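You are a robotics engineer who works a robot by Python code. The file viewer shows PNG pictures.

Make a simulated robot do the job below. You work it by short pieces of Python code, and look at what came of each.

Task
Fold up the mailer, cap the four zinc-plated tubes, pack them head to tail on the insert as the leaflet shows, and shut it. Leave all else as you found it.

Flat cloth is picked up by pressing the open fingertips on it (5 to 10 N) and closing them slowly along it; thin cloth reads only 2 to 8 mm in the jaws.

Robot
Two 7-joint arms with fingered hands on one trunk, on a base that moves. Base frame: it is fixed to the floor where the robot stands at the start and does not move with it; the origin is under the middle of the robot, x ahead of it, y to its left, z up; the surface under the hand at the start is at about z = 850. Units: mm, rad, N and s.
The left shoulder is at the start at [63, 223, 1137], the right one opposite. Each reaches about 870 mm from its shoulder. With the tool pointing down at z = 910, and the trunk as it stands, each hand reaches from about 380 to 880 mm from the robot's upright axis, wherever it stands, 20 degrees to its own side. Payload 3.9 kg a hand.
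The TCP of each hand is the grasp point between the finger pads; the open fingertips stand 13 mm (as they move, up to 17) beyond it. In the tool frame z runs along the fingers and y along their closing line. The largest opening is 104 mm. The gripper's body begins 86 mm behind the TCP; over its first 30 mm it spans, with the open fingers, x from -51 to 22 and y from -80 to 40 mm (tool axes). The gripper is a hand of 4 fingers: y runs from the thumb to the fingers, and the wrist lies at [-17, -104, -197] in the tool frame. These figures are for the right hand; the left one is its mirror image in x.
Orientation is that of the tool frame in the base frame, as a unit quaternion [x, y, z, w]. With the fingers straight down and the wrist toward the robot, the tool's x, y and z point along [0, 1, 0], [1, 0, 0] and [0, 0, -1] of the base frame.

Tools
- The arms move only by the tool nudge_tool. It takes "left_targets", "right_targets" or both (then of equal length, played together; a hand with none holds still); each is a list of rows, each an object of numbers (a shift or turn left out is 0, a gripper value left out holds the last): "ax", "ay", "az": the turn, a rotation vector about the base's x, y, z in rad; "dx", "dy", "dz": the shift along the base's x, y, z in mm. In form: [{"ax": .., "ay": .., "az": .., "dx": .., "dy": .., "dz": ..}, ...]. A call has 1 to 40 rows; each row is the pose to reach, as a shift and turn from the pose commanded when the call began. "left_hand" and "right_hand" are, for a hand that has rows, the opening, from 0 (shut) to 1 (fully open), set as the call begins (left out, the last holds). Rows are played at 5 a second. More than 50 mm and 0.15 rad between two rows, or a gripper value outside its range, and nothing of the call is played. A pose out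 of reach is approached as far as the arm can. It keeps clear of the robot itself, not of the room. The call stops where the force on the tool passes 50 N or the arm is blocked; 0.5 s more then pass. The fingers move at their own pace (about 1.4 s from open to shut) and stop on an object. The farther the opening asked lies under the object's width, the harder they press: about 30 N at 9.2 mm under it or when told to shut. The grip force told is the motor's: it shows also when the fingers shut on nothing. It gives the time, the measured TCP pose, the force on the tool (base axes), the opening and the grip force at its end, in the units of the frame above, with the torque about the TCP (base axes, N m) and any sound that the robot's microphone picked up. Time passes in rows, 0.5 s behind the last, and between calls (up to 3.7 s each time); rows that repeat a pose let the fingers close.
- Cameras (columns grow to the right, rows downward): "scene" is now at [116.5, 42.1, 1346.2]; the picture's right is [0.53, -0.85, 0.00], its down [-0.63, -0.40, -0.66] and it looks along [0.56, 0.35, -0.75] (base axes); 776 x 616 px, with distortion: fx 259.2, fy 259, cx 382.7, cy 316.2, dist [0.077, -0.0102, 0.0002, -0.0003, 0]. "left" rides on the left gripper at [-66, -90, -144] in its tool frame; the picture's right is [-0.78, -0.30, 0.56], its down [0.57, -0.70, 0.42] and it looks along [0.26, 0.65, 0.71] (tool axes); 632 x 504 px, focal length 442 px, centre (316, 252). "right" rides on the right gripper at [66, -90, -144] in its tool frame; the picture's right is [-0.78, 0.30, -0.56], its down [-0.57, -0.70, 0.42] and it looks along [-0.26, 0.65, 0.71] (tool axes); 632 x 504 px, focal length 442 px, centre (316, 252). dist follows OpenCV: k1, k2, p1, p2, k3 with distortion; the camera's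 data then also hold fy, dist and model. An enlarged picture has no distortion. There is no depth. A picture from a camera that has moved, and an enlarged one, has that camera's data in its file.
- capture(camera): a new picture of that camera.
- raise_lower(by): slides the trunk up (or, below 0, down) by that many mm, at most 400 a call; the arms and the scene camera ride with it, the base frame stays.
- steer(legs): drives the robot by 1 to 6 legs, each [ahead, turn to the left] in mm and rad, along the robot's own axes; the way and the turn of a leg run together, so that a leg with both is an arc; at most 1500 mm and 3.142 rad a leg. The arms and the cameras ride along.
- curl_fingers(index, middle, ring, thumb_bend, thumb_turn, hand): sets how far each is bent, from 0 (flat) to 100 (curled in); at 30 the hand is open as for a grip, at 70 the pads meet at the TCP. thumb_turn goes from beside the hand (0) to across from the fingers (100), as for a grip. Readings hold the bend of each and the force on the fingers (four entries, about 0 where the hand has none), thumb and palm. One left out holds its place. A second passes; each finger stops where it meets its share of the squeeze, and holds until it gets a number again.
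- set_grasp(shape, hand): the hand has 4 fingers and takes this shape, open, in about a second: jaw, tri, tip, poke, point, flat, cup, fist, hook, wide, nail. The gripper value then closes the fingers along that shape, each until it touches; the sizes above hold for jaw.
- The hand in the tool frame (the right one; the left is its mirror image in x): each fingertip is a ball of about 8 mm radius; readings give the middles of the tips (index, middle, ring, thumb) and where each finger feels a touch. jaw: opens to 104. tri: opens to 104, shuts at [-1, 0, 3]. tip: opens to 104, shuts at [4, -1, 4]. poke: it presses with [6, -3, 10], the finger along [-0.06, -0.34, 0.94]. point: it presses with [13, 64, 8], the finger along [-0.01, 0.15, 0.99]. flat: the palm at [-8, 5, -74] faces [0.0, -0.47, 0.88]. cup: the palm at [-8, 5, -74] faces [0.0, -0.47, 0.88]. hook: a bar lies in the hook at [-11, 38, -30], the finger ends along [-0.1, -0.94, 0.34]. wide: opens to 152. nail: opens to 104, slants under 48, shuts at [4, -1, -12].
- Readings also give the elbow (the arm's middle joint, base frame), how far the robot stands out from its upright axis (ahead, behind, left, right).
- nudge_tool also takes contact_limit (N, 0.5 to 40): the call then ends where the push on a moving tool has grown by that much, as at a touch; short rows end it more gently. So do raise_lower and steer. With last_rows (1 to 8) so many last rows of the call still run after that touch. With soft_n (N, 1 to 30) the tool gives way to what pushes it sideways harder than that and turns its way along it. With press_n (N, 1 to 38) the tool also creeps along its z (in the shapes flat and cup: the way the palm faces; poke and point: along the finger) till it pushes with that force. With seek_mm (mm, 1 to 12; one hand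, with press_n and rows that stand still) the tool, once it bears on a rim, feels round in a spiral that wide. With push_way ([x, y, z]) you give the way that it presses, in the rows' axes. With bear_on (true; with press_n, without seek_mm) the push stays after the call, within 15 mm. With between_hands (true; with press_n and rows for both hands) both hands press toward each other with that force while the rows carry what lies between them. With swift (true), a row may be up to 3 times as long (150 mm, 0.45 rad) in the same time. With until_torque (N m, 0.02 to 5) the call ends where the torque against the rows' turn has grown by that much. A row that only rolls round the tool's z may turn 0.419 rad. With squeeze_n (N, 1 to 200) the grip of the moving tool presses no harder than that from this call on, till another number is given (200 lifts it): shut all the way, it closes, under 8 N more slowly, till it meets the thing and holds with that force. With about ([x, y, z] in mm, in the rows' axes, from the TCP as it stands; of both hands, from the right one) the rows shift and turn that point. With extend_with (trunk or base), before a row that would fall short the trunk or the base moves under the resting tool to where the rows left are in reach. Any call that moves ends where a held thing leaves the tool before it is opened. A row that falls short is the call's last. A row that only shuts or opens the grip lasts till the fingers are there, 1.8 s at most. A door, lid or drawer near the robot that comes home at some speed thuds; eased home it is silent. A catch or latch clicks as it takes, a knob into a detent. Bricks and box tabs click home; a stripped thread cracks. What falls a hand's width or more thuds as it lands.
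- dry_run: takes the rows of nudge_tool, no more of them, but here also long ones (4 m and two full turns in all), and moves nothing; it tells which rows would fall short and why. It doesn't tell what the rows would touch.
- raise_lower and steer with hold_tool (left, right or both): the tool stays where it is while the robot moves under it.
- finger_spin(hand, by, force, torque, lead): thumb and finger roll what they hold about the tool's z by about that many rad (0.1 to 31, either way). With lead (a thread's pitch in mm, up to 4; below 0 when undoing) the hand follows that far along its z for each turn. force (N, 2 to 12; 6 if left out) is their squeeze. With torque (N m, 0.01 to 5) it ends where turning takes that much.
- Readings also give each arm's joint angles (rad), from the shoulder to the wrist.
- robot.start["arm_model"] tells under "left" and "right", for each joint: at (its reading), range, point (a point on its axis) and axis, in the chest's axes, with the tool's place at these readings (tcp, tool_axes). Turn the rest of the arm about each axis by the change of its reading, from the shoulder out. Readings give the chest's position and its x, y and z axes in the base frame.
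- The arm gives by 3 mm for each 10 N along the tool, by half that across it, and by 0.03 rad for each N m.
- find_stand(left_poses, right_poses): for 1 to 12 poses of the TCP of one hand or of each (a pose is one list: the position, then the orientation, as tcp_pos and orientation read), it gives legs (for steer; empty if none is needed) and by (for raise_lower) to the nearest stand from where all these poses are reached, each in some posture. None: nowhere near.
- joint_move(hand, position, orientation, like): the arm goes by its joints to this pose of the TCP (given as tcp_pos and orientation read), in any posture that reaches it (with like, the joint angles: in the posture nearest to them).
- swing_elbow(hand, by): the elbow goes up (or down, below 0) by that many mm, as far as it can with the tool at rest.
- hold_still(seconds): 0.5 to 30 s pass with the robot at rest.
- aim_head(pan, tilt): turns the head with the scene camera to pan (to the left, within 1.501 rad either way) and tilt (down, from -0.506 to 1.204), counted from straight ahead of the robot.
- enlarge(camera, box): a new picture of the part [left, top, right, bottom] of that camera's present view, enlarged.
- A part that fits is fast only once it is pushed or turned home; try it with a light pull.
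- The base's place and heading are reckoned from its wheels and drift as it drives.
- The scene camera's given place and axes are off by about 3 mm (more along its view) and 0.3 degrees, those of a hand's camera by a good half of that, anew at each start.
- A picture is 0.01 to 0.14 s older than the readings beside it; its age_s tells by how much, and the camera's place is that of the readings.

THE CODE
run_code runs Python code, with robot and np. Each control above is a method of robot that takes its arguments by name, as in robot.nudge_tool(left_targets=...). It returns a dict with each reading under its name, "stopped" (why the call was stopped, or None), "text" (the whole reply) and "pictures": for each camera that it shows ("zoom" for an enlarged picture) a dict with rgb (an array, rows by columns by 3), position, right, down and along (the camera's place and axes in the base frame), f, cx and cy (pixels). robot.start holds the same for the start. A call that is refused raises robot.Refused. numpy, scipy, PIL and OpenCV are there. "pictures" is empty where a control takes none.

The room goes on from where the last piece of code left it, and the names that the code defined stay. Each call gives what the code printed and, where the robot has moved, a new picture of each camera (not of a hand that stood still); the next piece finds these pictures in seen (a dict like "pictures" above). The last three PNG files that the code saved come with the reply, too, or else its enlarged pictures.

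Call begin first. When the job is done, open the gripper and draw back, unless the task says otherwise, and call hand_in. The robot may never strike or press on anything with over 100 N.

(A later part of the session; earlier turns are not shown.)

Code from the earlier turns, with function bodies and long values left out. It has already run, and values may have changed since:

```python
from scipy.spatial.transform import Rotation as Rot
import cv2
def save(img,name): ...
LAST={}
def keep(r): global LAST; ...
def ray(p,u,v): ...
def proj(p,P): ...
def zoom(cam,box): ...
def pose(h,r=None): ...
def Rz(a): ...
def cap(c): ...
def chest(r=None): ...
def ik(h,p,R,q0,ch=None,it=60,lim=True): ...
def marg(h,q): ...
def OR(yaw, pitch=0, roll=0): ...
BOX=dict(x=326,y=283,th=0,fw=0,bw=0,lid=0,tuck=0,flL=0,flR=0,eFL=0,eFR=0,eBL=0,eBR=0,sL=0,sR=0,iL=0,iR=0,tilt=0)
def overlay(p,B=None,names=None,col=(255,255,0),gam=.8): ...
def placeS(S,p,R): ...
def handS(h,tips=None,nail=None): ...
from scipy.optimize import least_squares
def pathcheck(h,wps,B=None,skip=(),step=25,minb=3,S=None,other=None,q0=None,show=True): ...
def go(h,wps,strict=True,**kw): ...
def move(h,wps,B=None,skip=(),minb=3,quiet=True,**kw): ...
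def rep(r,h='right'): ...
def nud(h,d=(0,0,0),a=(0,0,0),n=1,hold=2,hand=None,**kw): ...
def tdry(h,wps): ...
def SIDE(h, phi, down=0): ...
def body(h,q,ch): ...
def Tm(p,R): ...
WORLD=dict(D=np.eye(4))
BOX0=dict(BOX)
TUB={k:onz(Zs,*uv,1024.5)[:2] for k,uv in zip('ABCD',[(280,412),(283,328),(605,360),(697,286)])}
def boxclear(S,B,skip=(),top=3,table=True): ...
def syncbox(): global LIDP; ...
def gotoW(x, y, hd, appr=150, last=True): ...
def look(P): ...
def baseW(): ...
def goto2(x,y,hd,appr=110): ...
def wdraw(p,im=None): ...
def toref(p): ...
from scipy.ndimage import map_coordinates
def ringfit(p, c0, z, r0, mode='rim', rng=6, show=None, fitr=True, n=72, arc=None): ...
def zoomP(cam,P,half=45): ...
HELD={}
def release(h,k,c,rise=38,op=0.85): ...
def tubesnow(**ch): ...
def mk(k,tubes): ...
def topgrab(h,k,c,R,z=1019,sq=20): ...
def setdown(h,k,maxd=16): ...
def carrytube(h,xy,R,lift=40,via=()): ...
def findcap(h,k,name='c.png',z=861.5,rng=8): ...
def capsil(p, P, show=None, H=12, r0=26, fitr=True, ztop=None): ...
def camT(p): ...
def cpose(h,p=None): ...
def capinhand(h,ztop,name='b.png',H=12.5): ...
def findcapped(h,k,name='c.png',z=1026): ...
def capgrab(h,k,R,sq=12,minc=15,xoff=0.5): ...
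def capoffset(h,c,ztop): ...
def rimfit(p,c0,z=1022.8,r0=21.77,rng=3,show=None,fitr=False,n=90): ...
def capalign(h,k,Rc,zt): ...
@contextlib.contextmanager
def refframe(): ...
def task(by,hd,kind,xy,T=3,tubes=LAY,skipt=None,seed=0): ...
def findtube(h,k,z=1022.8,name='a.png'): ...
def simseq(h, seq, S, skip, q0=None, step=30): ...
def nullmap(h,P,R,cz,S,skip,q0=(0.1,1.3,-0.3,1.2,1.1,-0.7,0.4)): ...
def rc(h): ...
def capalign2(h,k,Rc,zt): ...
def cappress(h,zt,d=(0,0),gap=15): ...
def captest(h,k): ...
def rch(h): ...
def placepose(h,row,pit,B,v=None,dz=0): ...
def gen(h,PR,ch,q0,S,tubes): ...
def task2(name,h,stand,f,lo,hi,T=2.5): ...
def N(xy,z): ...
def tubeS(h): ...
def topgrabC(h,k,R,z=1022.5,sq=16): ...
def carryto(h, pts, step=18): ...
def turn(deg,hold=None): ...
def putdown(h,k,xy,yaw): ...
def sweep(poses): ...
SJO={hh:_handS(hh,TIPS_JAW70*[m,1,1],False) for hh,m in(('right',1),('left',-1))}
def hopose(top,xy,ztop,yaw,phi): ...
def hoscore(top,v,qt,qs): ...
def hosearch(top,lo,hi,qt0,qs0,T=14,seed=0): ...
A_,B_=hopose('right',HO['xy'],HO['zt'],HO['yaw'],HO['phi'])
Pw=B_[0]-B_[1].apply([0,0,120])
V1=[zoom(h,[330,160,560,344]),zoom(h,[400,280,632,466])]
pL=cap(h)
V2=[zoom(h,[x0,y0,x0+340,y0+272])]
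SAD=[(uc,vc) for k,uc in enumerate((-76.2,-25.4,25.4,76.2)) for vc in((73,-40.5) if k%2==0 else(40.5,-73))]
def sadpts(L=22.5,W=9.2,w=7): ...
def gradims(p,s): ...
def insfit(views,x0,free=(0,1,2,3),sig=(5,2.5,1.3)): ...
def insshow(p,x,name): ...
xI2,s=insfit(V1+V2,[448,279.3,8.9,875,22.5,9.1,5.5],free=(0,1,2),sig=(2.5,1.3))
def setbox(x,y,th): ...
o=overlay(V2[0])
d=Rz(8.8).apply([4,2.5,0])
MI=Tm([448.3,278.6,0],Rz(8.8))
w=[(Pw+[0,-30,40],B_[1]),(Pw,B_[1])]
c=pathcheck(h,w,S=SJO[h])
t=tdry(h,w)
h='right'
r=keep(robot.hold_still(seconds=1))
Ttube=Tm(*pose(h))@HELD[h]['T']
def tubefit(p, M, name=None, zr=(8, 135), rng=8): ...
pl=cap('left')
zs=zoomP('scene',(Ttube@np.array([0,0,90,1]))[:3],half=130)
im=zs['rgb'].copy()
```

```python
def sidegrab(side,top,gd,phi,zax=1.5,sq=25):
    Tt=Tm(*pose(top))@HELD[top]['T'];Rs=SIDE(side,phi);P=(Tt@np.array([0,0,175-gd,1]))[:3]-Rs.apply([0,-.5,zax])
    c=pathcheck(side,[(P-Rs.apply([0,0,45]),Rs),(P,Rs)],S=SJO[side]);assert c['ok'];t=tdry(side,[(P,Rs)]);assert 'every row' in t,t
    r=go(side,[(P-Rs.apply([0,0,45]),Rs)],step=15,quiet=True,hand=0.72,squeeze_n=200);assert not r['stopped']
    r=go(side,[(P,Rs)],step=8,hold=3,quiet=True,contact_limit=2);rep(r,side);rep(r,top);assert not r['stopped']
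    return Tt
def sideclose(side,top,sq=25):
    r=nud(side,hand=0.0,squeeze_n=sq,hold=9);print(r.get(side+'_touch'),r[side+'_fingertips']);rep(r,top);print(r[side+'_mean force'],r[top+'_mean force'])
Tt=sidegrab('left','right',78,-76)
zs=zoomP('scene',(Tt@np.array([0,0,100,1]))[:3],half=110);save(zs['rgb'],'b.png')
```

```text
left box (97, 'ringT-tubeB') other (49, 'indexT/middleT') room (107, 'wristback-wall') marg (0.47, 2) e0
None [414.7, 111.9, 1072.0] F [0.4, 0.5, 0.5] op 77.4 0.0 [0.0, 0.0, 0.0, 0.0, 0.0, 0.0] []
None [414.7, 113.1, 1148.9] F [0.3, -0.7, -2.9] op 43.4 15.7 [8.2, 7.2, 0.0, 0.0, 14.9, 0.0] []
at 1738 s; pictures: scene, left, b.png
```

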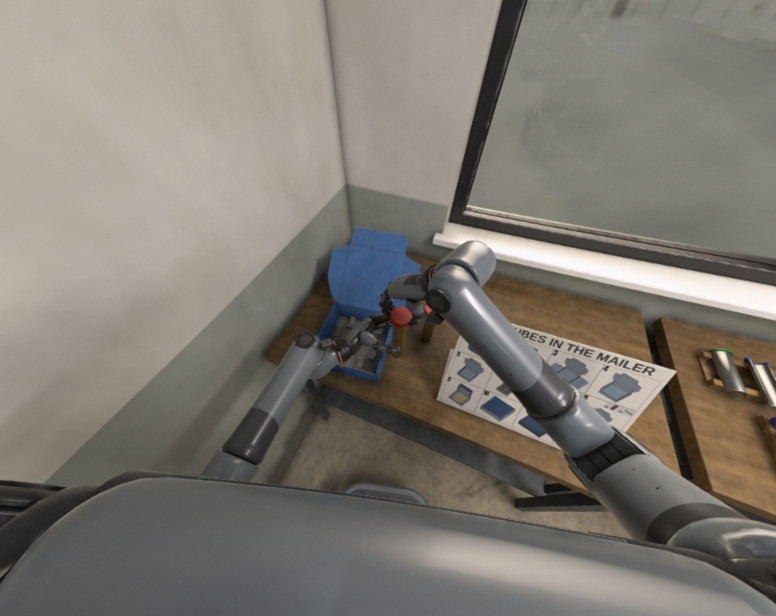

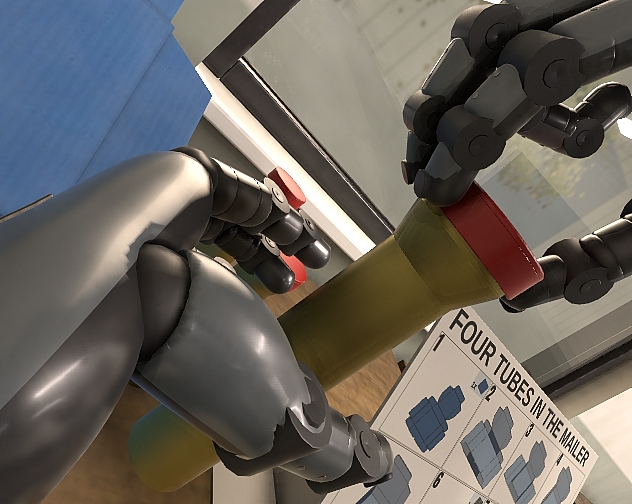

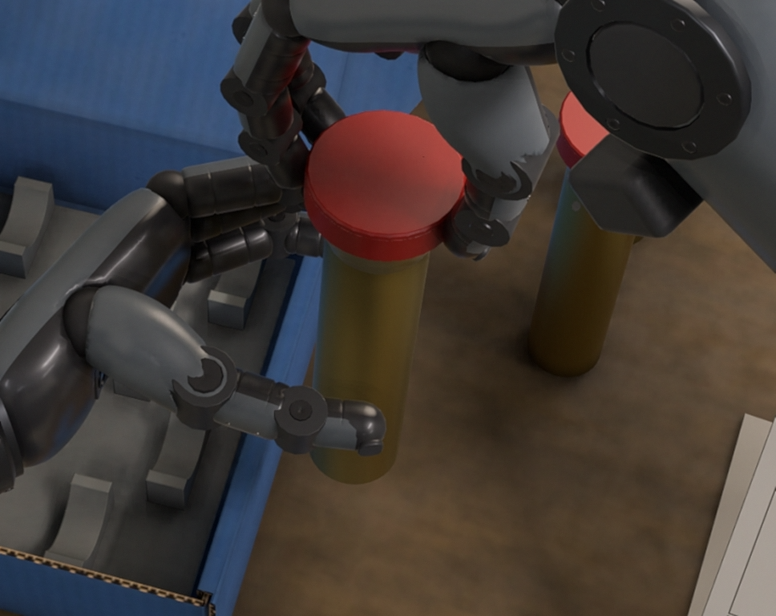

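```python
sideclose('left','right',25)
zs=zoomP('scene',(Tt@np.array([0,0,100,1]))[:3],half=110);save(zs['rgb'],'b.png')
```

```text
None [414.8, 111.7, 1072.0] F [0.1, -0.9, 0.7] op 22.0 25.0 [14.0, 6.8, 4.4, 0.0, 24.9, 0.0] []
[[-8.7, 13.4, 1.6], [10.9, 13.0, 1.9], [31.7, 12.0, 0.7], [-0.8, -21.9, -0.1]] [[-7.8, 17.8, 4.3], [11.5, 18.0, 3.7], [30.7, 16.7, -0.1], [0.4, -25.5, 3.5]]
None [414.6, 113.1, 1148.9] F [0.1, 0.9, -4.0] op 43.3 15.9 [8.4, 8.1, 0.1, 0.0, 15.3, 0.0] []
[0.33, -0.27, 0.0] [-0.22, 0.36, -3.0]
at 1742 s; pictures: scene, left, b.png
```

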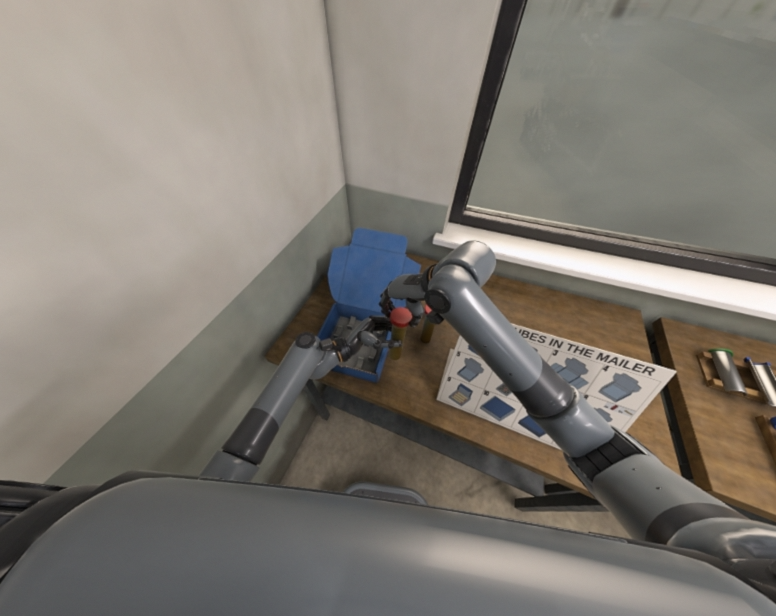

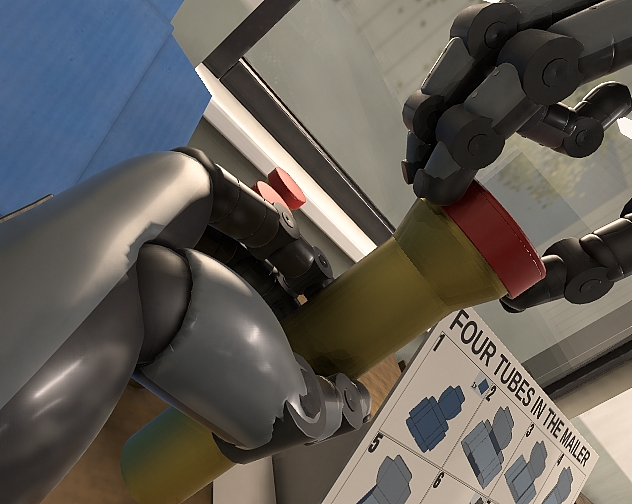

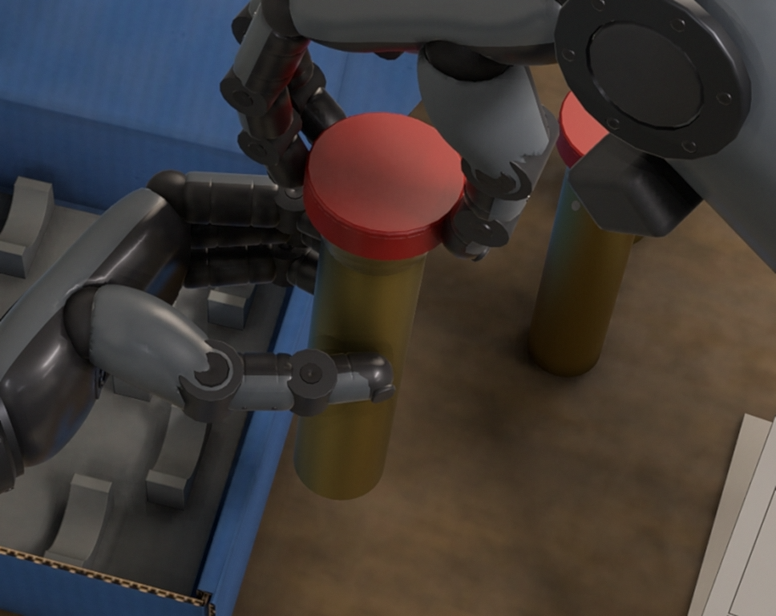

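```python
def toprelease(top,side,away):
    Tt=Tm(*pose(top))@HELD[top]['T'];k=HELD[top]['k']
    r=nud(top,hand=0.78,hold=7);print(r[side+'_mean force'],r[top+'_mean force']);assert r[side+'_mean force'][2]<-2
    HELD.pop(top);HELD[side]=dict(k=k,T=np.linalg.inv(Tm(*pose(side)))@Tt)
    r=go(top,[(pose(top)[0]+[0,0,40],None)],step=10,quiet=True,contact_limit=3);assert not r['stopped']
    move(top,away,step=20);rc(top);rep(LAST,side);print(LAST.get(side+'_touch'))
toprelease('right','left',[(N((560,0),1215),OR(45))])
keep(robot.hold_still(seconds=.5))
pl=cap('left');print(HELD['left']['T'].round(2))
```

```text
None [414.5, 113.2, 1149.0] F [-0.1, -0.2, 0.1] op 81.2 0.0 [0.0, 0.0, 0.1, 0.0, 0.1, 0.1] []
[0.17, -0.3, -0.05] [-0.06, 0.23, -0.42]
Traceback (most recent call last):
  File "code304", line 7, in <module>
    toprelease('right','left',[(N((560,0),1215),OR(45))])
    ~~~~~~~~~~^^^^^^^^^^^^^^^^^^^^^^^^^^^^^^^^^^^^^^^^^^^
  File "code304", line 3, in toprelease
    r=nud(top,hand=0.78,hold=7);print(r[side+'_mean force'],r[top+'_mean force']);assert r[side+'_mean force'][2]<-2
                                                                                         ^^^^^^^^^^^^^^^^^^^^^^^^^^^
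AssertionError
at 1745 s; pictures: scene, right
```

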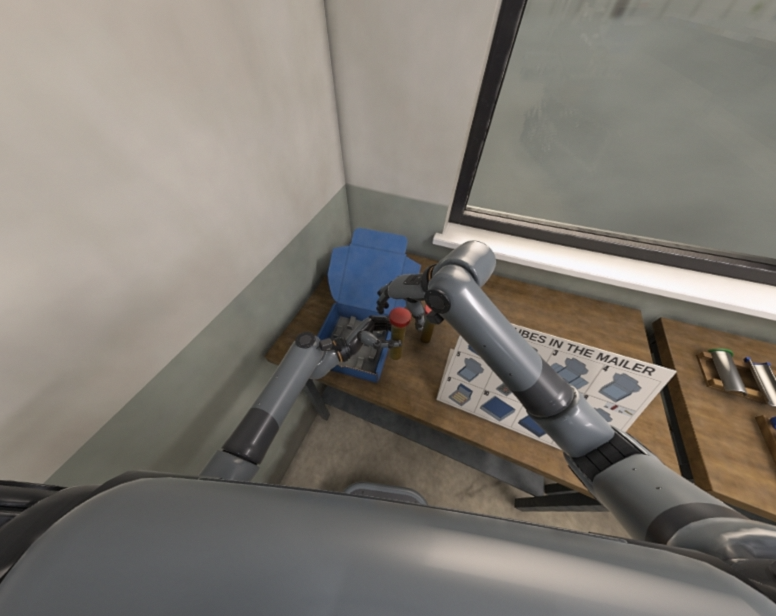

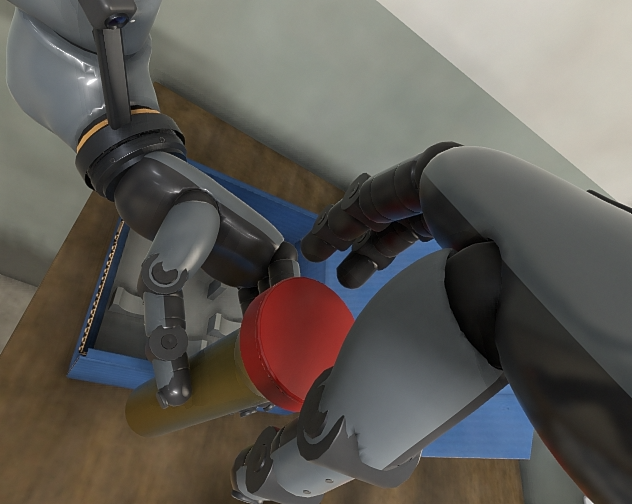

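```python
r=keep(robot.hold_still(seconds=1));print(r['left_mean force'],r['right_mean force'],r['left_torque'],r.get('left_touch'),r.get('right_touch'));rep(r,'left');rep(r,'right')
zs=zoomP('scene',(Tt@np.array([0,0,100,1]))[:3],half=110);save(zs['rgb'],'b.png')
```

```text
[-0.09, -0.12, 0.21] [0.03, -0.03, -0.06] [-0.02, -0.03, -0.01] [[-9.4, 14.5, 2.8], [10.3, 11.9, 1.1], [29.8, 10.9, -0.8], [-1.3, -22.3, -0.2]] None
None [415.1, 112.1, 1071.7] F [0.3, 0.1, 0.4] op 22.0 25.0 [14.0, 8.3, 3.1, 0.1, 24.9, 0.0] []
None [414.5, 113.2, 1149.0] F [0.3, 0.1, -0.9] op 81.2 0.0 [0.0, 0.0, 0.0, 0.1, 0.0, 0.0] []
at 1746 s; pictures: scene, b.png
```

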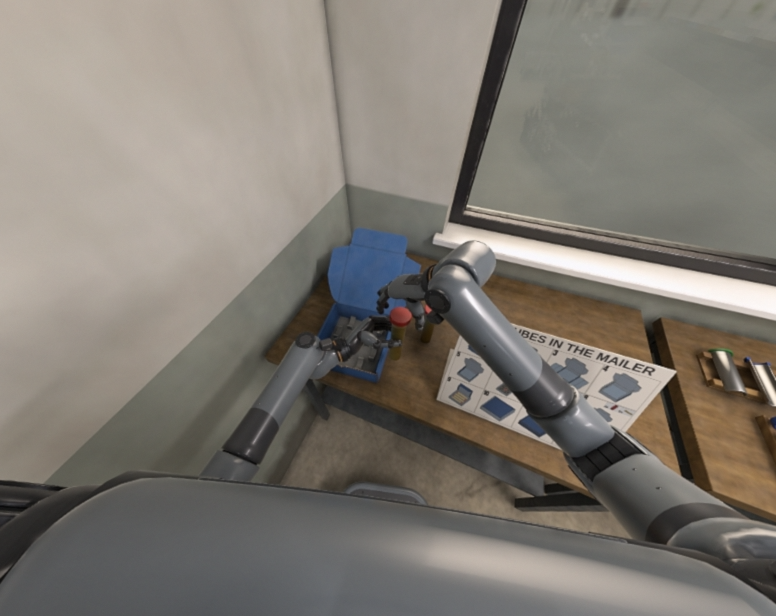

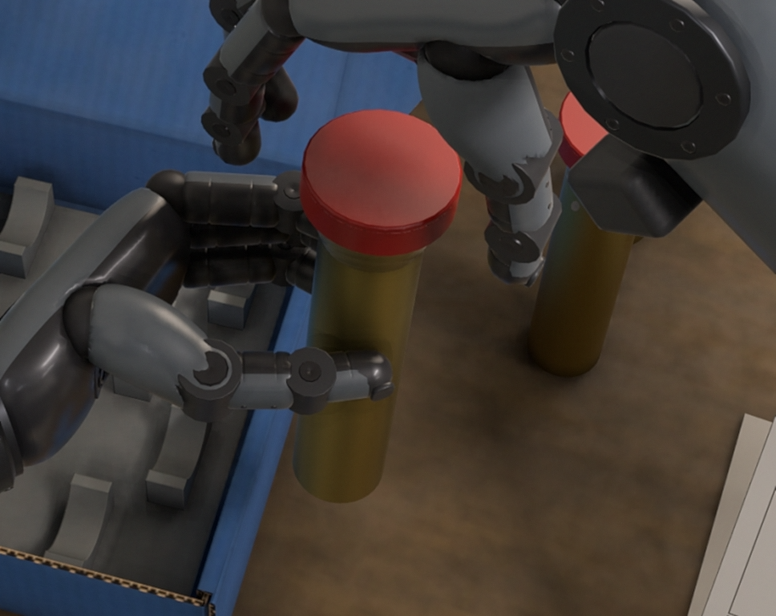

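```python
top,side='right','left'
Tt=Tm(*pose(top))@HELD[top]['T'];k=HELD[top]['k'];HELD.pop(top);HELD[side]=dict(k=k,T=np.linalg.inv(Tm(*pose(side)))@Tt)
r=go(top,[(pose(top)[0]+[0,0,45],None)],step=10,quiet=True,contact_limit=3);assert not r['stopped']
move(top,[(N((560,0),1215),OR(45))],step=20);rc(top)
r=keep(robot.hold_still(seconds=.6));print(r['left_mean force'])
r=nud('left',(0,0,10),n=3,hold=4);print(r['left_mean force'],r['left_torque'],r['left_touch'])
```

```text
right box (89, 'thumbT-LEAF') other (95, 'indexT/indexP') room (157, 'palm-leaf') marg (0.4, 4) e0
   clear right (161, 'palm-leaf') [(90, 'thumbT-LEAF'), (175, 'indexT-tubeB'), (180, 'middleT-tubeD')] elb [ 277. -290. 1231.] q [ 0.49  0.5  -0.32  1.98  0.62 -1.55  0.21]
[-0.06, 0.11, -0.17]
None [415.7, 112.9, 1081.5] F [0.1, 0.3, -2.6] op 22.0 24.8 [13.7, 8.8, 3.1, 0.1, 25.1, 0.0] []
[0.03, -0.09, -2.95] [-0.02, -0.01, -0.06] [[-9.5, 13.9, 1.9], [11.1, 12.9, 2.2], [30.3, 12.2, -1.0], [-0.5, -20.7, -0.4]]
at 1753 s; pictures: scene, right, left
```

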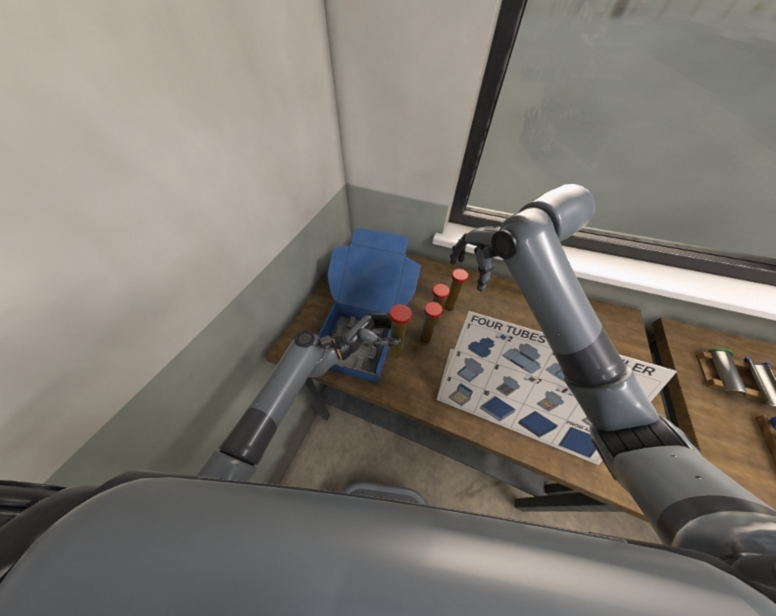

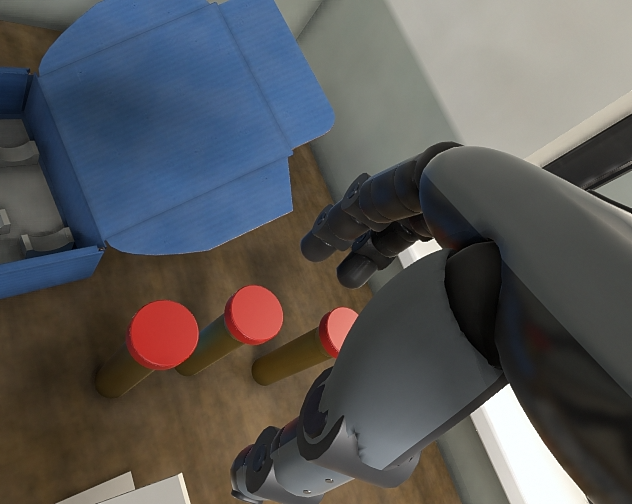

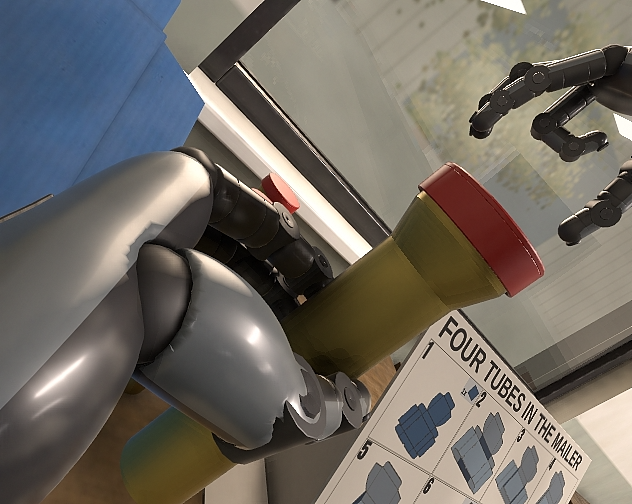

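```python
h='left'
def rowframe(row,dz=0,dv=0,du=0):
    # tube frame (z along the axis from tail to head) when seated
    u=(-76.2,-25.4,25.4,76.2)[row-1];sg=-1 if row in(1,3) else 1;c=(MI@np.array([u+du,dv,885.5+dz,1]))[:3];a=MI[:3,1]*sg;return c,a
def holdpose(h,row,pit,dz=0,dv=0,du=0):
    # tool pose that puts the held tube on the row; pitch about the tube's axis
    T=HELD[h]['T'];c,a=rowframe(row,dz,dv,du);R0=OR(np.degrees(np.arctan2(MI[1,0],MI[0,0])),pit);b=R0.apply(T[:3,2]);w=np.cross(b,a)
    R=Rot.from_rotvec(w/np.linalg.norm(w)*np.arctan2(np.linalg.norm(w),b@a))*R0;return c-R.apply((T@np.array([0,0,87.5,1]))[:3]),R
print(HELD[h]['T'].round(3))
Ph_,Rh_=holdpose(h,2.0.__int__()+1,-10,dz=130,du=-50)
p0,R0=pose(h);Rm=Rot.from_rotvec((Rh_*R0.inv()).as_rotvec()*.5)*R0
w=[((p0+Ph_)/2+[0,0,25],Rm),(Ph_,Rh_)];c=pathcheck(h,w,S=tubeS(h));print(c['q'].round(2));assert c['ok'] and c['box'][0]>20
t=tdry(h,w);assert 'every row' in t,t
for x in w:r=go(h,[x],step=15,astep=.08,quiet=True);rep(r,h);rc(h)
r=keep(robot.hold_still(seconds=.6));print(r['left_touch'],r['left_mean force'],r['left_torque'])
```

```text
[[ 4.0000e-03 -3.0000e-03 -1.0000e+00  9.5604e+01]
 [ 6.3300e-01 -7.7400e-01  5.0000e-03 -1.0910e+00]
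 [-7.7400e-01 -6.3300e-01 -1.0000e-03  9.4600e-01]
 [ 0.0000e+00  0.0000e+00  0.0000e+00  1.0000e+00]]
left box (65, 'held-iR') other (155, 'held/indexT') room (114, 'elbow-wall') marg (0.56, 4) e0
[ 0.36  0.64 -0.74  1.79  0.41 -1.23  0.71]
None [419.7, 188.3, 1075.2] F [1.4, 0.6, -2.9] op 22.3 24.8 [13.7, 8.9, 2.8, 0.1, 24.8, 0.1] []
   clear left (137, 'elbow-wall') [(132, 'ringT-iR'), (132, 'ringT-tR'), (134, 'ringT-sR')] elb [ -49.  347. 1197.] q [ 0.08  0.58 -0.43  1.96  0.92 -0.89  0.64]
None [427.4, 268.2, 1014.7] F [0.6, 0.0, -3.1] op 22.3 25.1 [14.3, 8.2, 3.3, 0.0, 24.8, 0.0] []
   clear left (118, 'elbow-wall') [(109, 'thumbT-fw'), (112, 'ringT-iL'), (112, 'ringT-tL')] elb [  23.  368. 1221.] q [ 0.35  0.63 -0.72  1.79  0.4  -1.23  0.69]
[[-9.1, 13.5, 2.6], [11.4, 12.5, 1.7], [30.1, 11.1, 1.0], [-0.7, -21.4, 0.6]] [-0.57, -0.2, -2.99] [-0.03, -0.04, -0.02]
at 1758 s; pictures: scene, left
```

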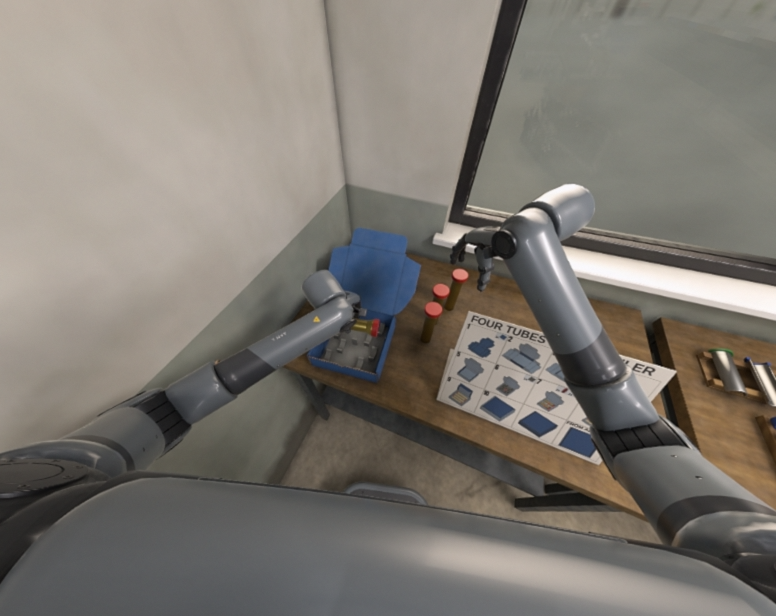

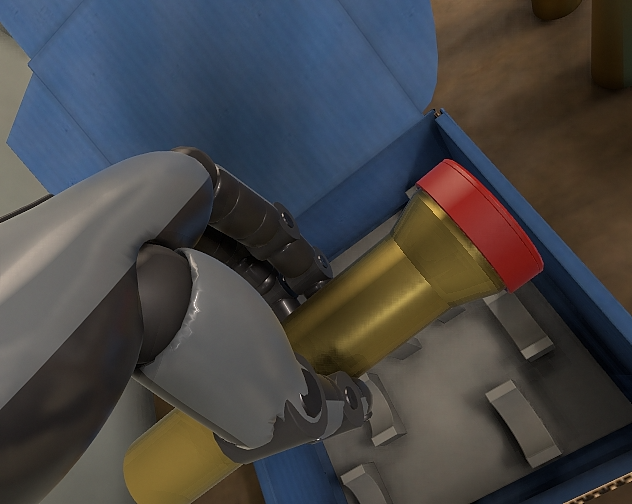

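```python
h='left'
PROF=np.array([(0,18),(143,18),(159,23.6),(162.5,23.6),(162.5,26),(175,26)])
def sdf(X):
    # X in the tube frame; signed distance (approx.) to the solid
    s=X[...,2];r=np.hypot(X[...,0],X[...,1])
    def box(s0,s1,R):
        a=np.maximum(s0-s,s-s1);b=r-R;return np.hypot(np.maximum(a,0),np.maximum(b,0))+np.minimum(np.maximum(a,b),0)
    cone=box(143,162.5,np.clip(18+(s-143)*5.6/16,18,23.6))
    return np.minimum(np.minimum(box(0,160,18),cone),box(162.5,175,26))
def tubeedges(p):
    im=cv2.GaussianBlur(p['rgb'].astype(float),(0,0),.7);R,G,B=im[...,0],im[...,1],im[...,2]
    red=(R-np.maximum(G,B))/(R+25)>.38;gold=((G-B)/(G+12)>.38)&((R-G)/(R+12)<.27)&(R>=G*.95)
    m=cv2.morphologyEx((red|gold).astype(np.uint8),cv2.MORPH_CLOSE,np.ones((3,3)));cs,_=cv2.findContours(m,cv2.RETR_EXTERNAL,cv2.CHAIN_APPROX_NONE)
    E=np.concatenate([c[:,0] for c in cs if len(c)>60]).astype(float);H_,W_=m.shape;return E[(E[:,0]>2)&(E[:,1]>2)&(E[:,0]<W_-3)&(E[:,1]<H_-3)]
def raydist(o,D,M):
    Mi=np.linalg.inv(M);o=(Mi@np.r_[o,1])[:3];D=D@Mi[:3,:3].T;t0=-(D[:,:2]@o[:2])/(D[:,:2]**2).sum(1)
    t=t0[:,None]+np.arange(-30,30.1,1.5)[None];return sdf(o+D[:,None]*t[...,None]).min(1)
def tubeinhand(h,name='a.png',touch=True,setit=True):
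    p=cap(h);p0,R0=cpose(h,p);Tw=Tm(p0,R0);E=tubeedges(p)[::2];D=np.array([ray(p,u,v)[1] for u,v in E]);D/=np.linalg.norm(D,axis=1)[:,None];T0=HELD[h]['T']
    ok=np.abs(raydist(p['position'],D,Tw@T0))<12;E=E[ok];D=D[ok]
    C=np.array([t for t in (LAST.get(h+'_touch') or []) if t]) if touch else np.zeros((0,3))
    def mk(x):return T0@Tm([0,0,95],Rz(0))@Tm(x[:3],Rot.from_rotvec([x[3]/100,x[4]/100,0]))@Tm([0,0,-95],Rz(0))
    def res(x):
        T=mk(x);r=raydist(p['position'],D,Tw@T)+.2
        if len(C):Ci=(np.linalg.inv(T)@np.c_[C,np.ones(len(C))].T).T;r=np.r_[r,np.repeat((np.hypot(Ci[:,0],Ci[:,1])-17.2)*.5,10)]
        return r
    x=np.zeros(5)
    for fs in(3,1,.4):x=least_squares(res,x,loss='cauchy',f_scale=fs,diff_step=None,x_scale=1).x
    T=mk(x);r=res(x)[:len(E)];im=p['rgb'].copy()
    for e,d in zip(E,r):cv2.circle(im,(int(e[0]),int(e[1])),1,(0,255,255) if abs(d)<.6 else (255,0,255),-1)
    save(im,name);print('tube in hand: tail',T[:3,3].round(1),'head',(T@[0,0,175,1])[:3].round(1),'inl',(np.abs(r)<.6).sum(),len(r),'change',x.round(1))
    if setit:HELD[h]['T']=T
    return T
T=tubeinhand(h)
```

```text
tube in hand: tail [ 92.2 -16.3  -4.3] head [-80.8   8.8   5.1] inl 183 385 change [-1.3  1.6  2.3 14.2  4.5]
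at 1758 s; pictures: a.png
```

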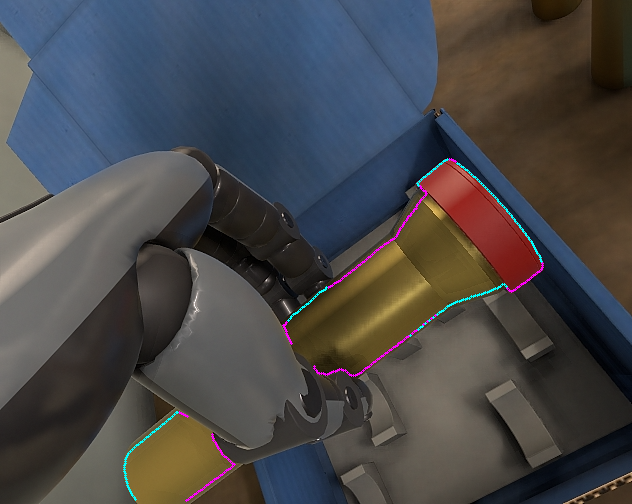

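```python
h='left';T0=HELD[h]['T'];T00=np.array([[.004,-.003,-1,95.6],[.633,-.774,.005,-1.09],[-.774,-.633,-.001,.95],[0,0,0,1]]);T00[:3,:3]=Rot.from_matrix(T00[:3,:3]).as_matrix()
TP=dict(rb=18,s1=143,s2=159,rh=23.6,rc=26,sc=162.5,L=175)
def sdf(X):
    s=X[...,2];r=np.hypot(X[...,0],X[...,1]);t=TP
    def box(s0,s1,R):
        a=np.maximum(s0-s,s-s1);b=r-R;return np.hypot(np.maximum(a,0),np.maximum(b,0))+np.minimum(np.maximum(a,b),0)
    cone=box(t['s1']-5,t['sc']+1,np.clip(t['rb']+(s-t['s1'])*(t['rh']-t['rb'])/(t['s2']-t['s1']),t['rb'],t['rh']))
    return np.minimum(np.minimum(box(175-t['L'],160,t['rb']),cone),box(t['sc'],175,t['rc']))
p=cap(h);p0,R0=cpose(h,p);Tw=Tm(p0,R0);E=tubeedges(p)
keepm=~((E[:,0]<362)&(E[:,1]>330)&(E[:,0]>280))&~((E[:,0]>176)&(E[:,0]<240)&(E[:,1]<468)&(E[:,1]>405))&(E[:,1]>150)&(E[:,0]<560)
E=E[keepm][::2];D=np.array([ray(p,u,v)[1] for u,v in E]);D/=np.linalg.norm(D,axis=1)[:,None]
C=np.array([t for t in LAST[h+'_touch'] if t])
def mk(x):return T00@Tm([0,0,95],Rz(0))@Tm(x[:3],Rot.from_rotvec([x[3]/100,x[4]/100,0]))@Tm([0,0,-95],Rz(0))
def res(x):
    TP.update(rb=x[5],s1=x[6],s2=x[7],sc=x[8],L=x[9],rh=x[10]);T=mk(x);Ci=(np.linalg.inv(T)@np.c_[C,np.ones(len(C))].T).T
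    return np.r_[raydist(p['position'],D,Tw@T)+.15,(np.hypot(Ci[:,0],Ci[:,1])-(x[5]-.6))*1.0]
s=least_squares(res,[0,0,0,0,0,18,143,159,162.5,175,23.6],loss='soft_l1',f_scale=.4);print(s.x.round(1),np.sqrt((s.fun**2).mean()),s.fun[-4:].round(1));T=mk(s.x)
print('tail',T[:3,3].round(1),'head',(T@[0,0,175,1])[:3].round(1))
im=p['rgb'].copy()
for e,d in zip(E,s.fun):cv2.circle(im,(int(e[0]),int(e[1])),1,(0,255,255) if abs(d)<.4 else (255,0,255),-1)
save(im,'a.png')
```

```text
[ -0.9   1.8   2.7   5.1   5.2  16.6 143.4 158.3 161.7 183.1  21.1] 0.4125290062614695 [-0.3  0.1  0.1  2.7]
tail [92.6 -9.9  1.2] head [-81.9   3.6  -0.3]
at 1758 s; pictures: a.png
```

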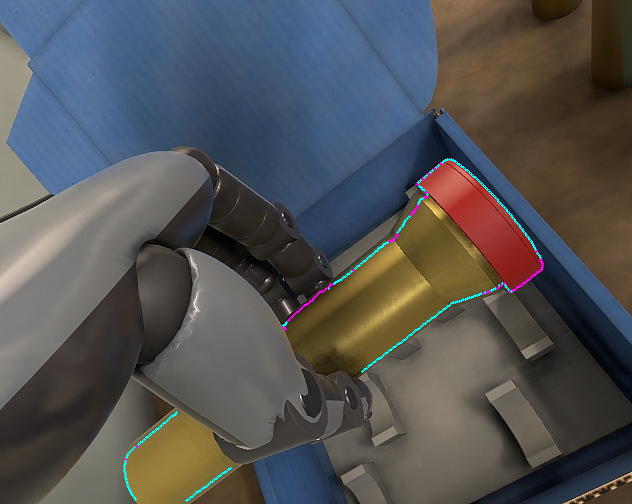

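```python
TP.update(rb=18,s1=143,s2=159,rh=23.6,rc=26,sc=162.5,L=175)
def silpts(o,M):
    # silhouette points of the tube seen from o: (point, outward normal) in world
    Mi=np.linalg.inv(M);ol=(Mi@np.r_[o,1])[:3];d=np.hypot(*ol[:2]);a0=np.arctan2(ol[1],ol[0]);P=[];Nn=[]
    for s,r in [(s,18) for s in np.linspace(4,140,35)]+[(s,26) for s in np.linspace(164,173.5,5)]:
        for sg in(-1,1):
            a=a0+sg*np.arccos(r/d);n=np.array([np.cos(a),np.sin(a),0]);P.append(n*r+[0,0,s]);Nn.append(n)
    for s,r,sg in((0,18,-1),(174.6,25.8,1)):
        near=(ol[2]-s)*sg<0
        for a in a0+(0 if near else np.pi)+np.linspace(-1.2,1.2,15):P.append([r*np.cos(a),r*np.sin(a),s]);Nn.append([0,0,sg])
    P=np.array(P,float);Nn=np.array(Nn,float);return P@M[:3,:3].T+M[:3,3],Nn@M[:3,:3].T
def edgeobs(p,M,rng,occ=None):
    im=cv2.GaussianBlur(p['rgb'].astype(float),(0,0),.8);F=np.stack([np.log(im.mean(-1)+10)*.5,(im[...,1]-im[...,2])/(im[...,1]+12),(im[...,0]-im[...,1])/(im[...,0]+12)],-1)
    P,Nn=silpts(p['position'],M);t=np.arange(-rng,rng+.01,.15);uv=proj(p,P[:,None]+Nn[:,None]*t[None,:,None]);H_,W_=im.shape[:2]
    V=np.stack([map_coordinates(F[...,k],[uv[...,1],uv[...,0]],order=1) for k in range(3)],-1);g=np.linalg.norm(np.gradient(V,axis=1),axis=-1);k=g.argmax(1);i=np.arange(len(P))
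    uin=proj(p,P-Nn*4);I=np.stack([map_coordinates(im[...,c],[uin[:,1],uin[:,0]],order=1) for c in range(3)],-1)
    col=((I[:,1]-I[:,2])/(I[:,1]+12)>.3)|((I[:,0]-I[:,1])/(I[:,0]+12)>.35)
    ok=col&(k>0)&(k<len(t)-1)&(g.max(1)>.008)&(uv.min((1,2))>1)&(uv[...,0].max(1)<W_-2)&(uv[...,1].max(1)<H_-2)
    return i[ok],uv[i,k][ok]
def tubefit(pics,M0,extra=None,names=('a.png','b.png','c.png'),rngs=(5,3,1.8,1.2)):
    def mk(x):return M0@Tm([0,0,95],Rz(0))@Tm(x[:3],Rot.from_rotvec([x[3]/100,x[4]/100,0]))@Tm([0,0,-95],Rz(0))
    x=np.zeros(5)
    for rng in rngs:
        O=[edgeobs(p,mk(x),rng) for p in pics]
        def res(y):
            M=mk(y);out=[]
            for p,(i,uv) in zip(pics,O):
                P,Nn=silpts(p['position'],M);a=proj(p,P[i]);b=proj(p,P[i]+Nn[i])-a;out.append(((uv-a)*b).sum(1)/(b*b).sum(1))
            if extra:out.append(extra(M))
            return np.concatenate(out+[y*.02])
        s=least_squares(res,x,loss='cauchy',f_scale=.35);x=s.x
    M=mk(x)
    for p,(i,uv),nm in zip(pics,O,names):
        im=p['rgb'].copy()
        for a in proj(p,silpts(p['position'],M)[0]):
            if abs(a).max()<3000:cv2.circle(im,tuple(int(round(t)) for t in a),1,(0,255,255),-1)
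        save(im,nm)
    print('fit change',x.round(1),'n',[len(o[0]) for o in O],'inl',(np.abs(s.fun[:-5])<.4).sum());return M
def tubeinhand(h,setit=True):
    p=cap(h);Tw=Tm(*cpose(h,p));C=np.array([t for t in (LAST.get(h+'_touch') or []) if t]).reshape(-1,3)
    def extra(M):
        Ci=(np.linalg.inv(M)@Tw@np.c_[C,np.ones(len(C))].T).T;return np.repeat((np.hypot(Ci[:,0],Ci[:,1])-17.3)*.3,6)
    T=np.linalg.inv(Tw)@tubefit([p],Tw@HELD[h]['T'],extra if len(C) else None);print('tube in hand: tail',T[:3,3].round(1),'head',(T@[0,0,175,1])[:3].round(1))
    if setit:HELD[h]['T']=T
    return T
HELD[h]['T']=T;T=tubeinhand(h)
```

```text
fit change [ 1.2  2.5 -0.1  3.8 -0.9] n [69] inl 85
tube in hand: tail [ 92.4 -13.3  -4.3] head [-81.6   4.4  -0.4]
at 1758 s; pictures: a.png
```

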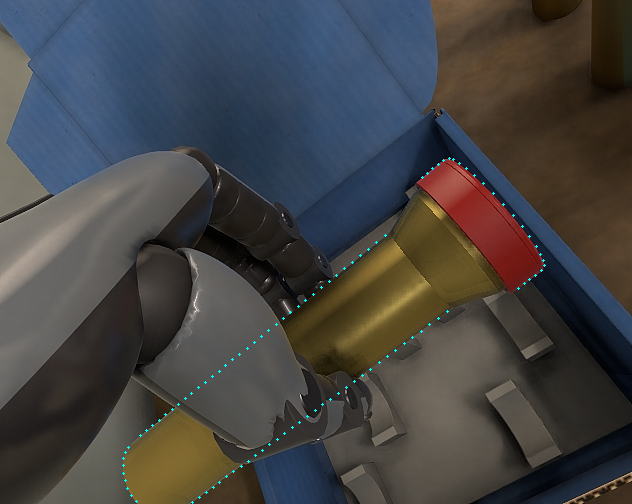

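```python
h='left';PLACED={}
def boxsd(X,c,hs):
    d=np.abs(X-c)-hs;return np.linalg.norm(np.maximum(d,0),axis=1)+np.minimum(d.max(1),0)
def insclear(S,top=3):
    X=np.array([s[1] for s in S]);r=np.array([s[2] for s in S]);L=(np.linalg.inv(MI)@np.c_[X,np.ones(len(X))].T).T[:,:3];D={}
    for i,(u,v) in enumerate(SAD):D['sad%d%s'%(i//2+1,'L' if v>0 else 'R')]=boxsd(L,np.array([u,v,865]),np.array([22.5,9.2,10.5]))
    D['post']=boxsd(L,np.array([0,0,872]),np.array([3.5,9.2,18]));D['plate']=L[:,2]-855
    for row,M in PLACED.items():D['row%d'%row]=sdf((np.linalg.inv(M)@np.c_[X,np.ones(len(X))].T).T[:,:3])
    out=[]
    for k,d in D.items():i=int(np.argmin(d-r));out.append((round(float((d-r)[i]),1),S[i][0]+'-'+k))
    return sorted(out)[:top]
def opened(tips,d,dt=None):
    t=np.array(tips,float);t[:3,1]+=d;t[3,1]-=d if dt is None else dt;return t
def placecheck(h,P,R,tips,q0=None):
    A=placeS(handS(h,tips),P,R);q,e,_=ik(h,P,R,LAST[h+'_joint angles'] if q0 is None else q0);Bd=body(h,q,chest())
    return boxclear(A,BOX,(),2,table=False),insclear(A,2),boxclear(Bd,BOX,(),1,table=False),marg(h,q),round(e)
tips=np.array(LAST['left_fingertips']);print(tips)
for pit in (0,-10,-18,-26,-34):
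    P,R=holdpose(h,1,pit);print(pit,'held',*placecheck(h,P,R,tips));print('     open',*placecheck(h,P,R,opened(tips,5))[:2])
```

```text
[[ -7.8  17.8   4.3]
 [ 10.7  16.6   4.2]
 [ 30.9  16.3  -0.7]
 [ -1.  -27.2   2.6]]
0 held [(-11, 'thumb2-fw'), (19, 'middleT-base')] [(4.3, 'ringT-sad2L'), (8.2, 'indexT-sad1R')] [(28, 'palm-fw')] (0.93, 4) 0
     open [(-11, 'thumbD-fw'), (19, 'middleT-base')] [(3.6, 'ringT-sad2L'), (8.1, 'indexT-sad1R')]
-10 held [(-4, 'thumbD-fw'), (15, 'middleT-base')] [(2.6, 'ringT-sad2L'), (7.8, 'indexT-sad1R')] [(36, 'palm-fw')] (0.95, 4) 0
     open [(-8, 'thumbD-fw'), (14, 'middleT-base')] [(1.1, 'ringT-sad2L'), (7.4, 'indexT-sad1R')]
-18 held [(-1, 'thumbD-fw'), (13, 'middleT-base')] [(1.2, 'ringD-sad2L'), (7.8, 'indexT-sad1R')] [(43, 'palm-fw')] (0.97, 2) 0
     open [(-5, 'thumbD-fw'), (11, 'middleT-base')] [(0.8, 'ringT-sad2L'), (7.3, 'indexT-sad1R')]
-26 held [(3, 'thumbD-fw'), (10, 'middleT-base')] [(-0.0, 'ringD-sad2L'), (7.1, 'middleT-plate')] [(50, 'palm-fw')] (0.89, 6) 0
     open [(-1, 'thumbD-fw'), (8, 'middleT-base')] [(0.5, 'ringD-sad2L'), (5.0, 'middleT-plate')]
-34 held [(7, 'thumbT-fw'), (8, 'middleT-base')] [(-0.0, 'ringD-sad2L'), (5.0, 'middleT-plate')] [(57, 'palm-fw')] (0.78, 6) 0
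     open [(3, 'thumbT-fw'), (5, 'middleT-base')] [(0.5, 'ringD-sad2L'), (2.2, 'middleT-plate')]
at 1758 s; pictures: none, as the robot has not moved
```

```python
h='left';row,pit=1,-28
def hover(h,row,pit,dz,dv=0,du=0,step=10,cl=2.5,hold=3):
    P,R=holdpose(h,row,pit,dz,dv,du);r=go(h,[(P,R)],step=step,astep=.06,hold=hold,quiet=True,contact_limit=cl);rep(r,h);rc(h);return r
w=[holdpose(h,row,pit,70,-2,8),holdpose(h,row,pit,22,-2,2)];c=pathcheck(h,w,S=tubeS(h));print(c['q'].round(2),tdry(h,w)[:30])
r=hover(h,row,pit,70,-2,8,step=12,cl=4);assert not r['stopped']
r=hover(h,row,pit,22,-2,2,step=6);assert not r['stopped']
T=tubeinhand(h)
def insview(h,name='b.png',box=None):
    p=cap(h);x,s=insfit([p],[MI[0,3],MI[1,3],8.8,875,22.5,9.1,5.5],free=(0,1),sig=(1.5,1.0));insshow(p,x,name);print('insert',x[:3].round(1),round(s));return x
x=insview(h)
```

```text
left box (6, 'held-iR') other (231, 'cam/indexT') room (107, 'palm-table') marg (0.69, 6) e0
[ 0.4   0.54 -0.81  1.46  0.65 -1.21  0.49] every row is in reach
left fin
None [384.2, 260.5, 953.1] F [-1.0, 0.2, -2.7] op 21.1 24.8 [13.3, 8.6, 3.8, 0.0, 24.0, 0.0] []
   clear left (127, 'elbow-wall') [(40, 'thumbT-fw'), (77, 'ringT-iL'), (77, 'ringT-tL')] elb [  40.  360. 1221.] q [ 0.4   0.58 -0.75  1.59  0.68 -1.33  0.52]
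None [376.8, 259.1, 902.7] F [0.9, -1.2, -1.9] op 21.1 24.7 [13.6, 8.6, 4.1, 0.0, 24.9, 0.0] []
   clear left (105, 'palm-table') [(8, 'thumbT-fw'), (30, 'middleT-base'), (72, 'ring1-iL')] elb [  40.  342. 1208.] q [ 0.39  0.52 -0.8   1.45  0.65 -1.22  0.48]
fit change [ 0.4  0.1 -0.3  0.3 -0.9] n [69] inl 74
tube in hand: tail [ 92.7 -12.8  -5.4] head [-81.4   4.2  -0. ]
insert [450.2 279.3   8.8] 107
at 1765 s; pictures: scene, left, a.png, b.png
```

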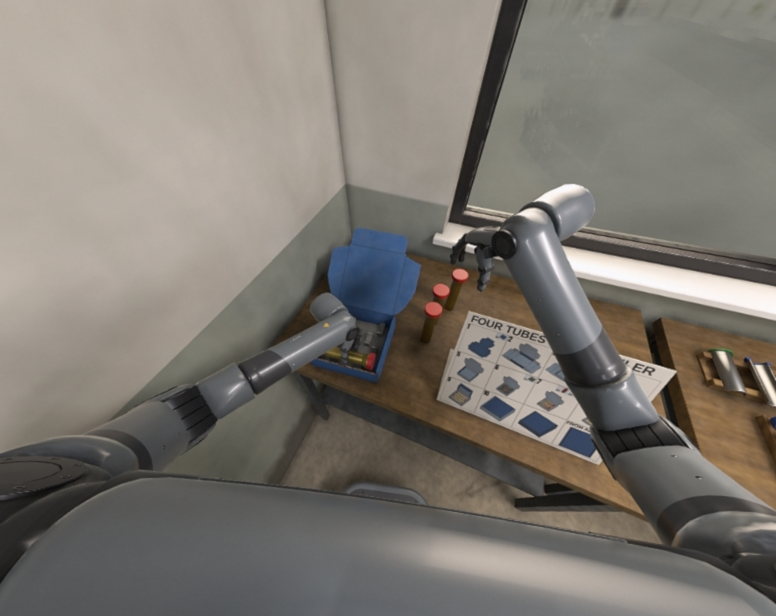

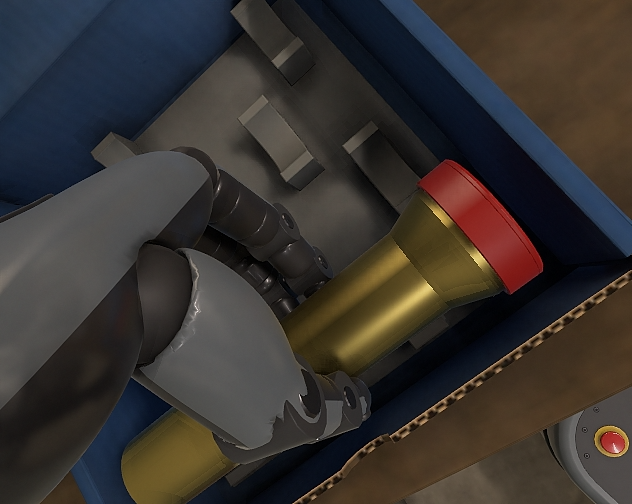

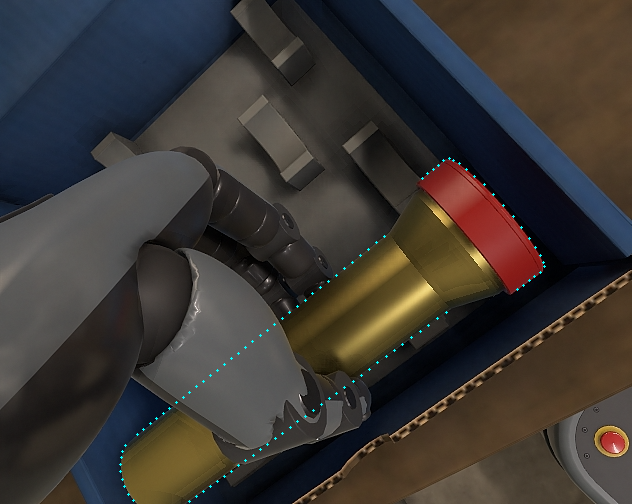

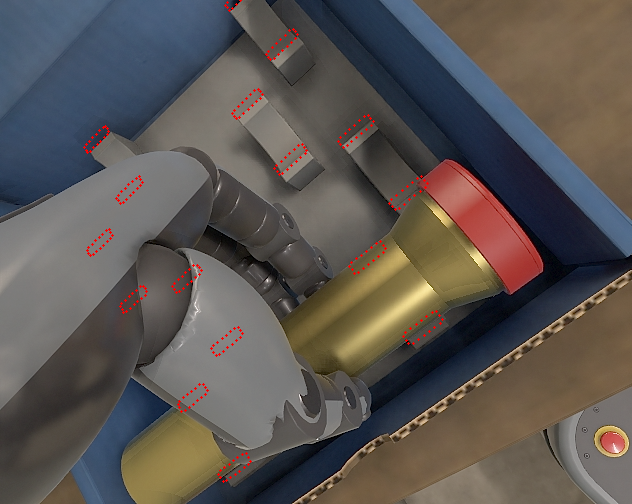

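```python
def insview(h,name='b.png',box=None,z=875):
    p=cap(h) if box is None else zoom(h,box);th=np.degrees(np.arctan2(MI[1,0],MI[0,0]))
    rs=[insfit([p],[MI[0,3]+a,MI[1,3]+b,th,z,22.5,9.1,5.5],free=(0,1),sig=(1.5,1.0)) for a in(-5,-2.5,0,2.5) for b in(-2,2)];x,s=max(rs,key=lambda t:t[1])
    insshow(p,x,name);print('insert',x[:3].round(1),[(t[0][:2].round(1).tolist(),round(t[1])) for t in rs[::2]]);return x
x=insview(h,box=[200,0,632,380])
print(cpose(h)[0],pose(h)[0])
```

```text
insert [445.8 278.6   8.8] [([445.8, 278.6], 95), ([445.8, 278.6], 95), ([450.2, 279.0], 72), ([450.2, 279.0], 72)]
[376.82764164 259.98089997 901.67777094] [376.8 259.1 902.7]
at 1765 s; pictures: b.png
```

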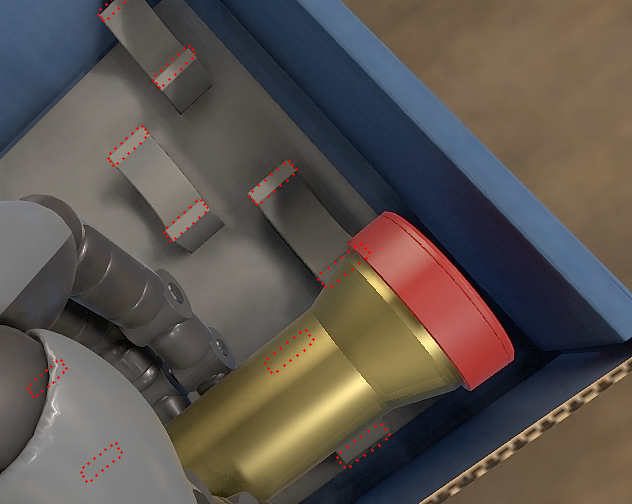

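```python
h='left';MI=Tm([446.2,278.6,0],Rz(8.8));d=Rz(8.8).apply([3,2.5,0]);setbox(446.2-d[0],278.6-d[1],8.8)
def tubeloc(h):
    M=np.linalg.inv(MI)@Tm(*cpose(h))@HELD[h]['T'];a=M[:3,3];b=(M@[0,0,175,1])[:3];print('   tube on insert: tail',a.round(1),'head',b.round(1));return a,b
r=hover(h,1,pit,9,-2,0.5,step=4);tubeloc(h);print(r[h+'_mean force'] if h+'_mean force' in r else None)
if not r['stopped']:
    r=nud(h,(0,0,-14),n=14,hold=1,contact_limit=1.8)
r=keep(robot.hold_still(seconds=.6));print(r[h+'_mean force'],r[h+'_torque'],r[h+'_touch']);tubeinhand(h);tubeloc(h)
```

```text
None [374.6, 260.5, 890.9] F [0.4, 0.1, -2.5] op 21.1 25.6 [13.6, 8.7, 4.2, 0.0, 24.8, 0.0] []
   clear left (94, 'palm-table') [(6, 'thumbD-fw'), (19, 'middleT-base'), (68, 'palm-iL')] elb [  34.  342. 1207.] q [ 0.38  0.52 -0.8   1.42  0.64 -1.18  0.48]
   tube on insert: tail [-74.   85.7 894.7] head [-74.6 -89.3 893.8]
[-0.1, -0.1, -2.87]
stopped in row 14 (left hand): the force on the tool changed by as much as was asked; the commanded pose now lies on the row's line, as far along as the tool got [375.5, 259.1, 879.1] F [-1.2, -0.7, -2.6] op 21.1 24.9 [14.1, 8.1, 3.7, 0.1, 24.9, 0.0] []
[-0.35, -0.22, -1.93] [0.06, -0.01, 0.09] [[-8.9, 14.5, 3.1], [11.5, 12.6, 0.9], [30.2, 11.5, -1.0], [0.7, -21.3, 0.1]]
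fit change [-0.1 -0.3  0.2  2.  -0.8] n [67] inl 75
tube in hand: tail [ 92.4 -13.6  -7. ] head [-81.4   5.2   1.8]
   tube on insert: tail [-74.4  84.9 884. ] head [-74.8 -90.1 880.3]
at 1770 s; pictures: scene, left, a.png
```

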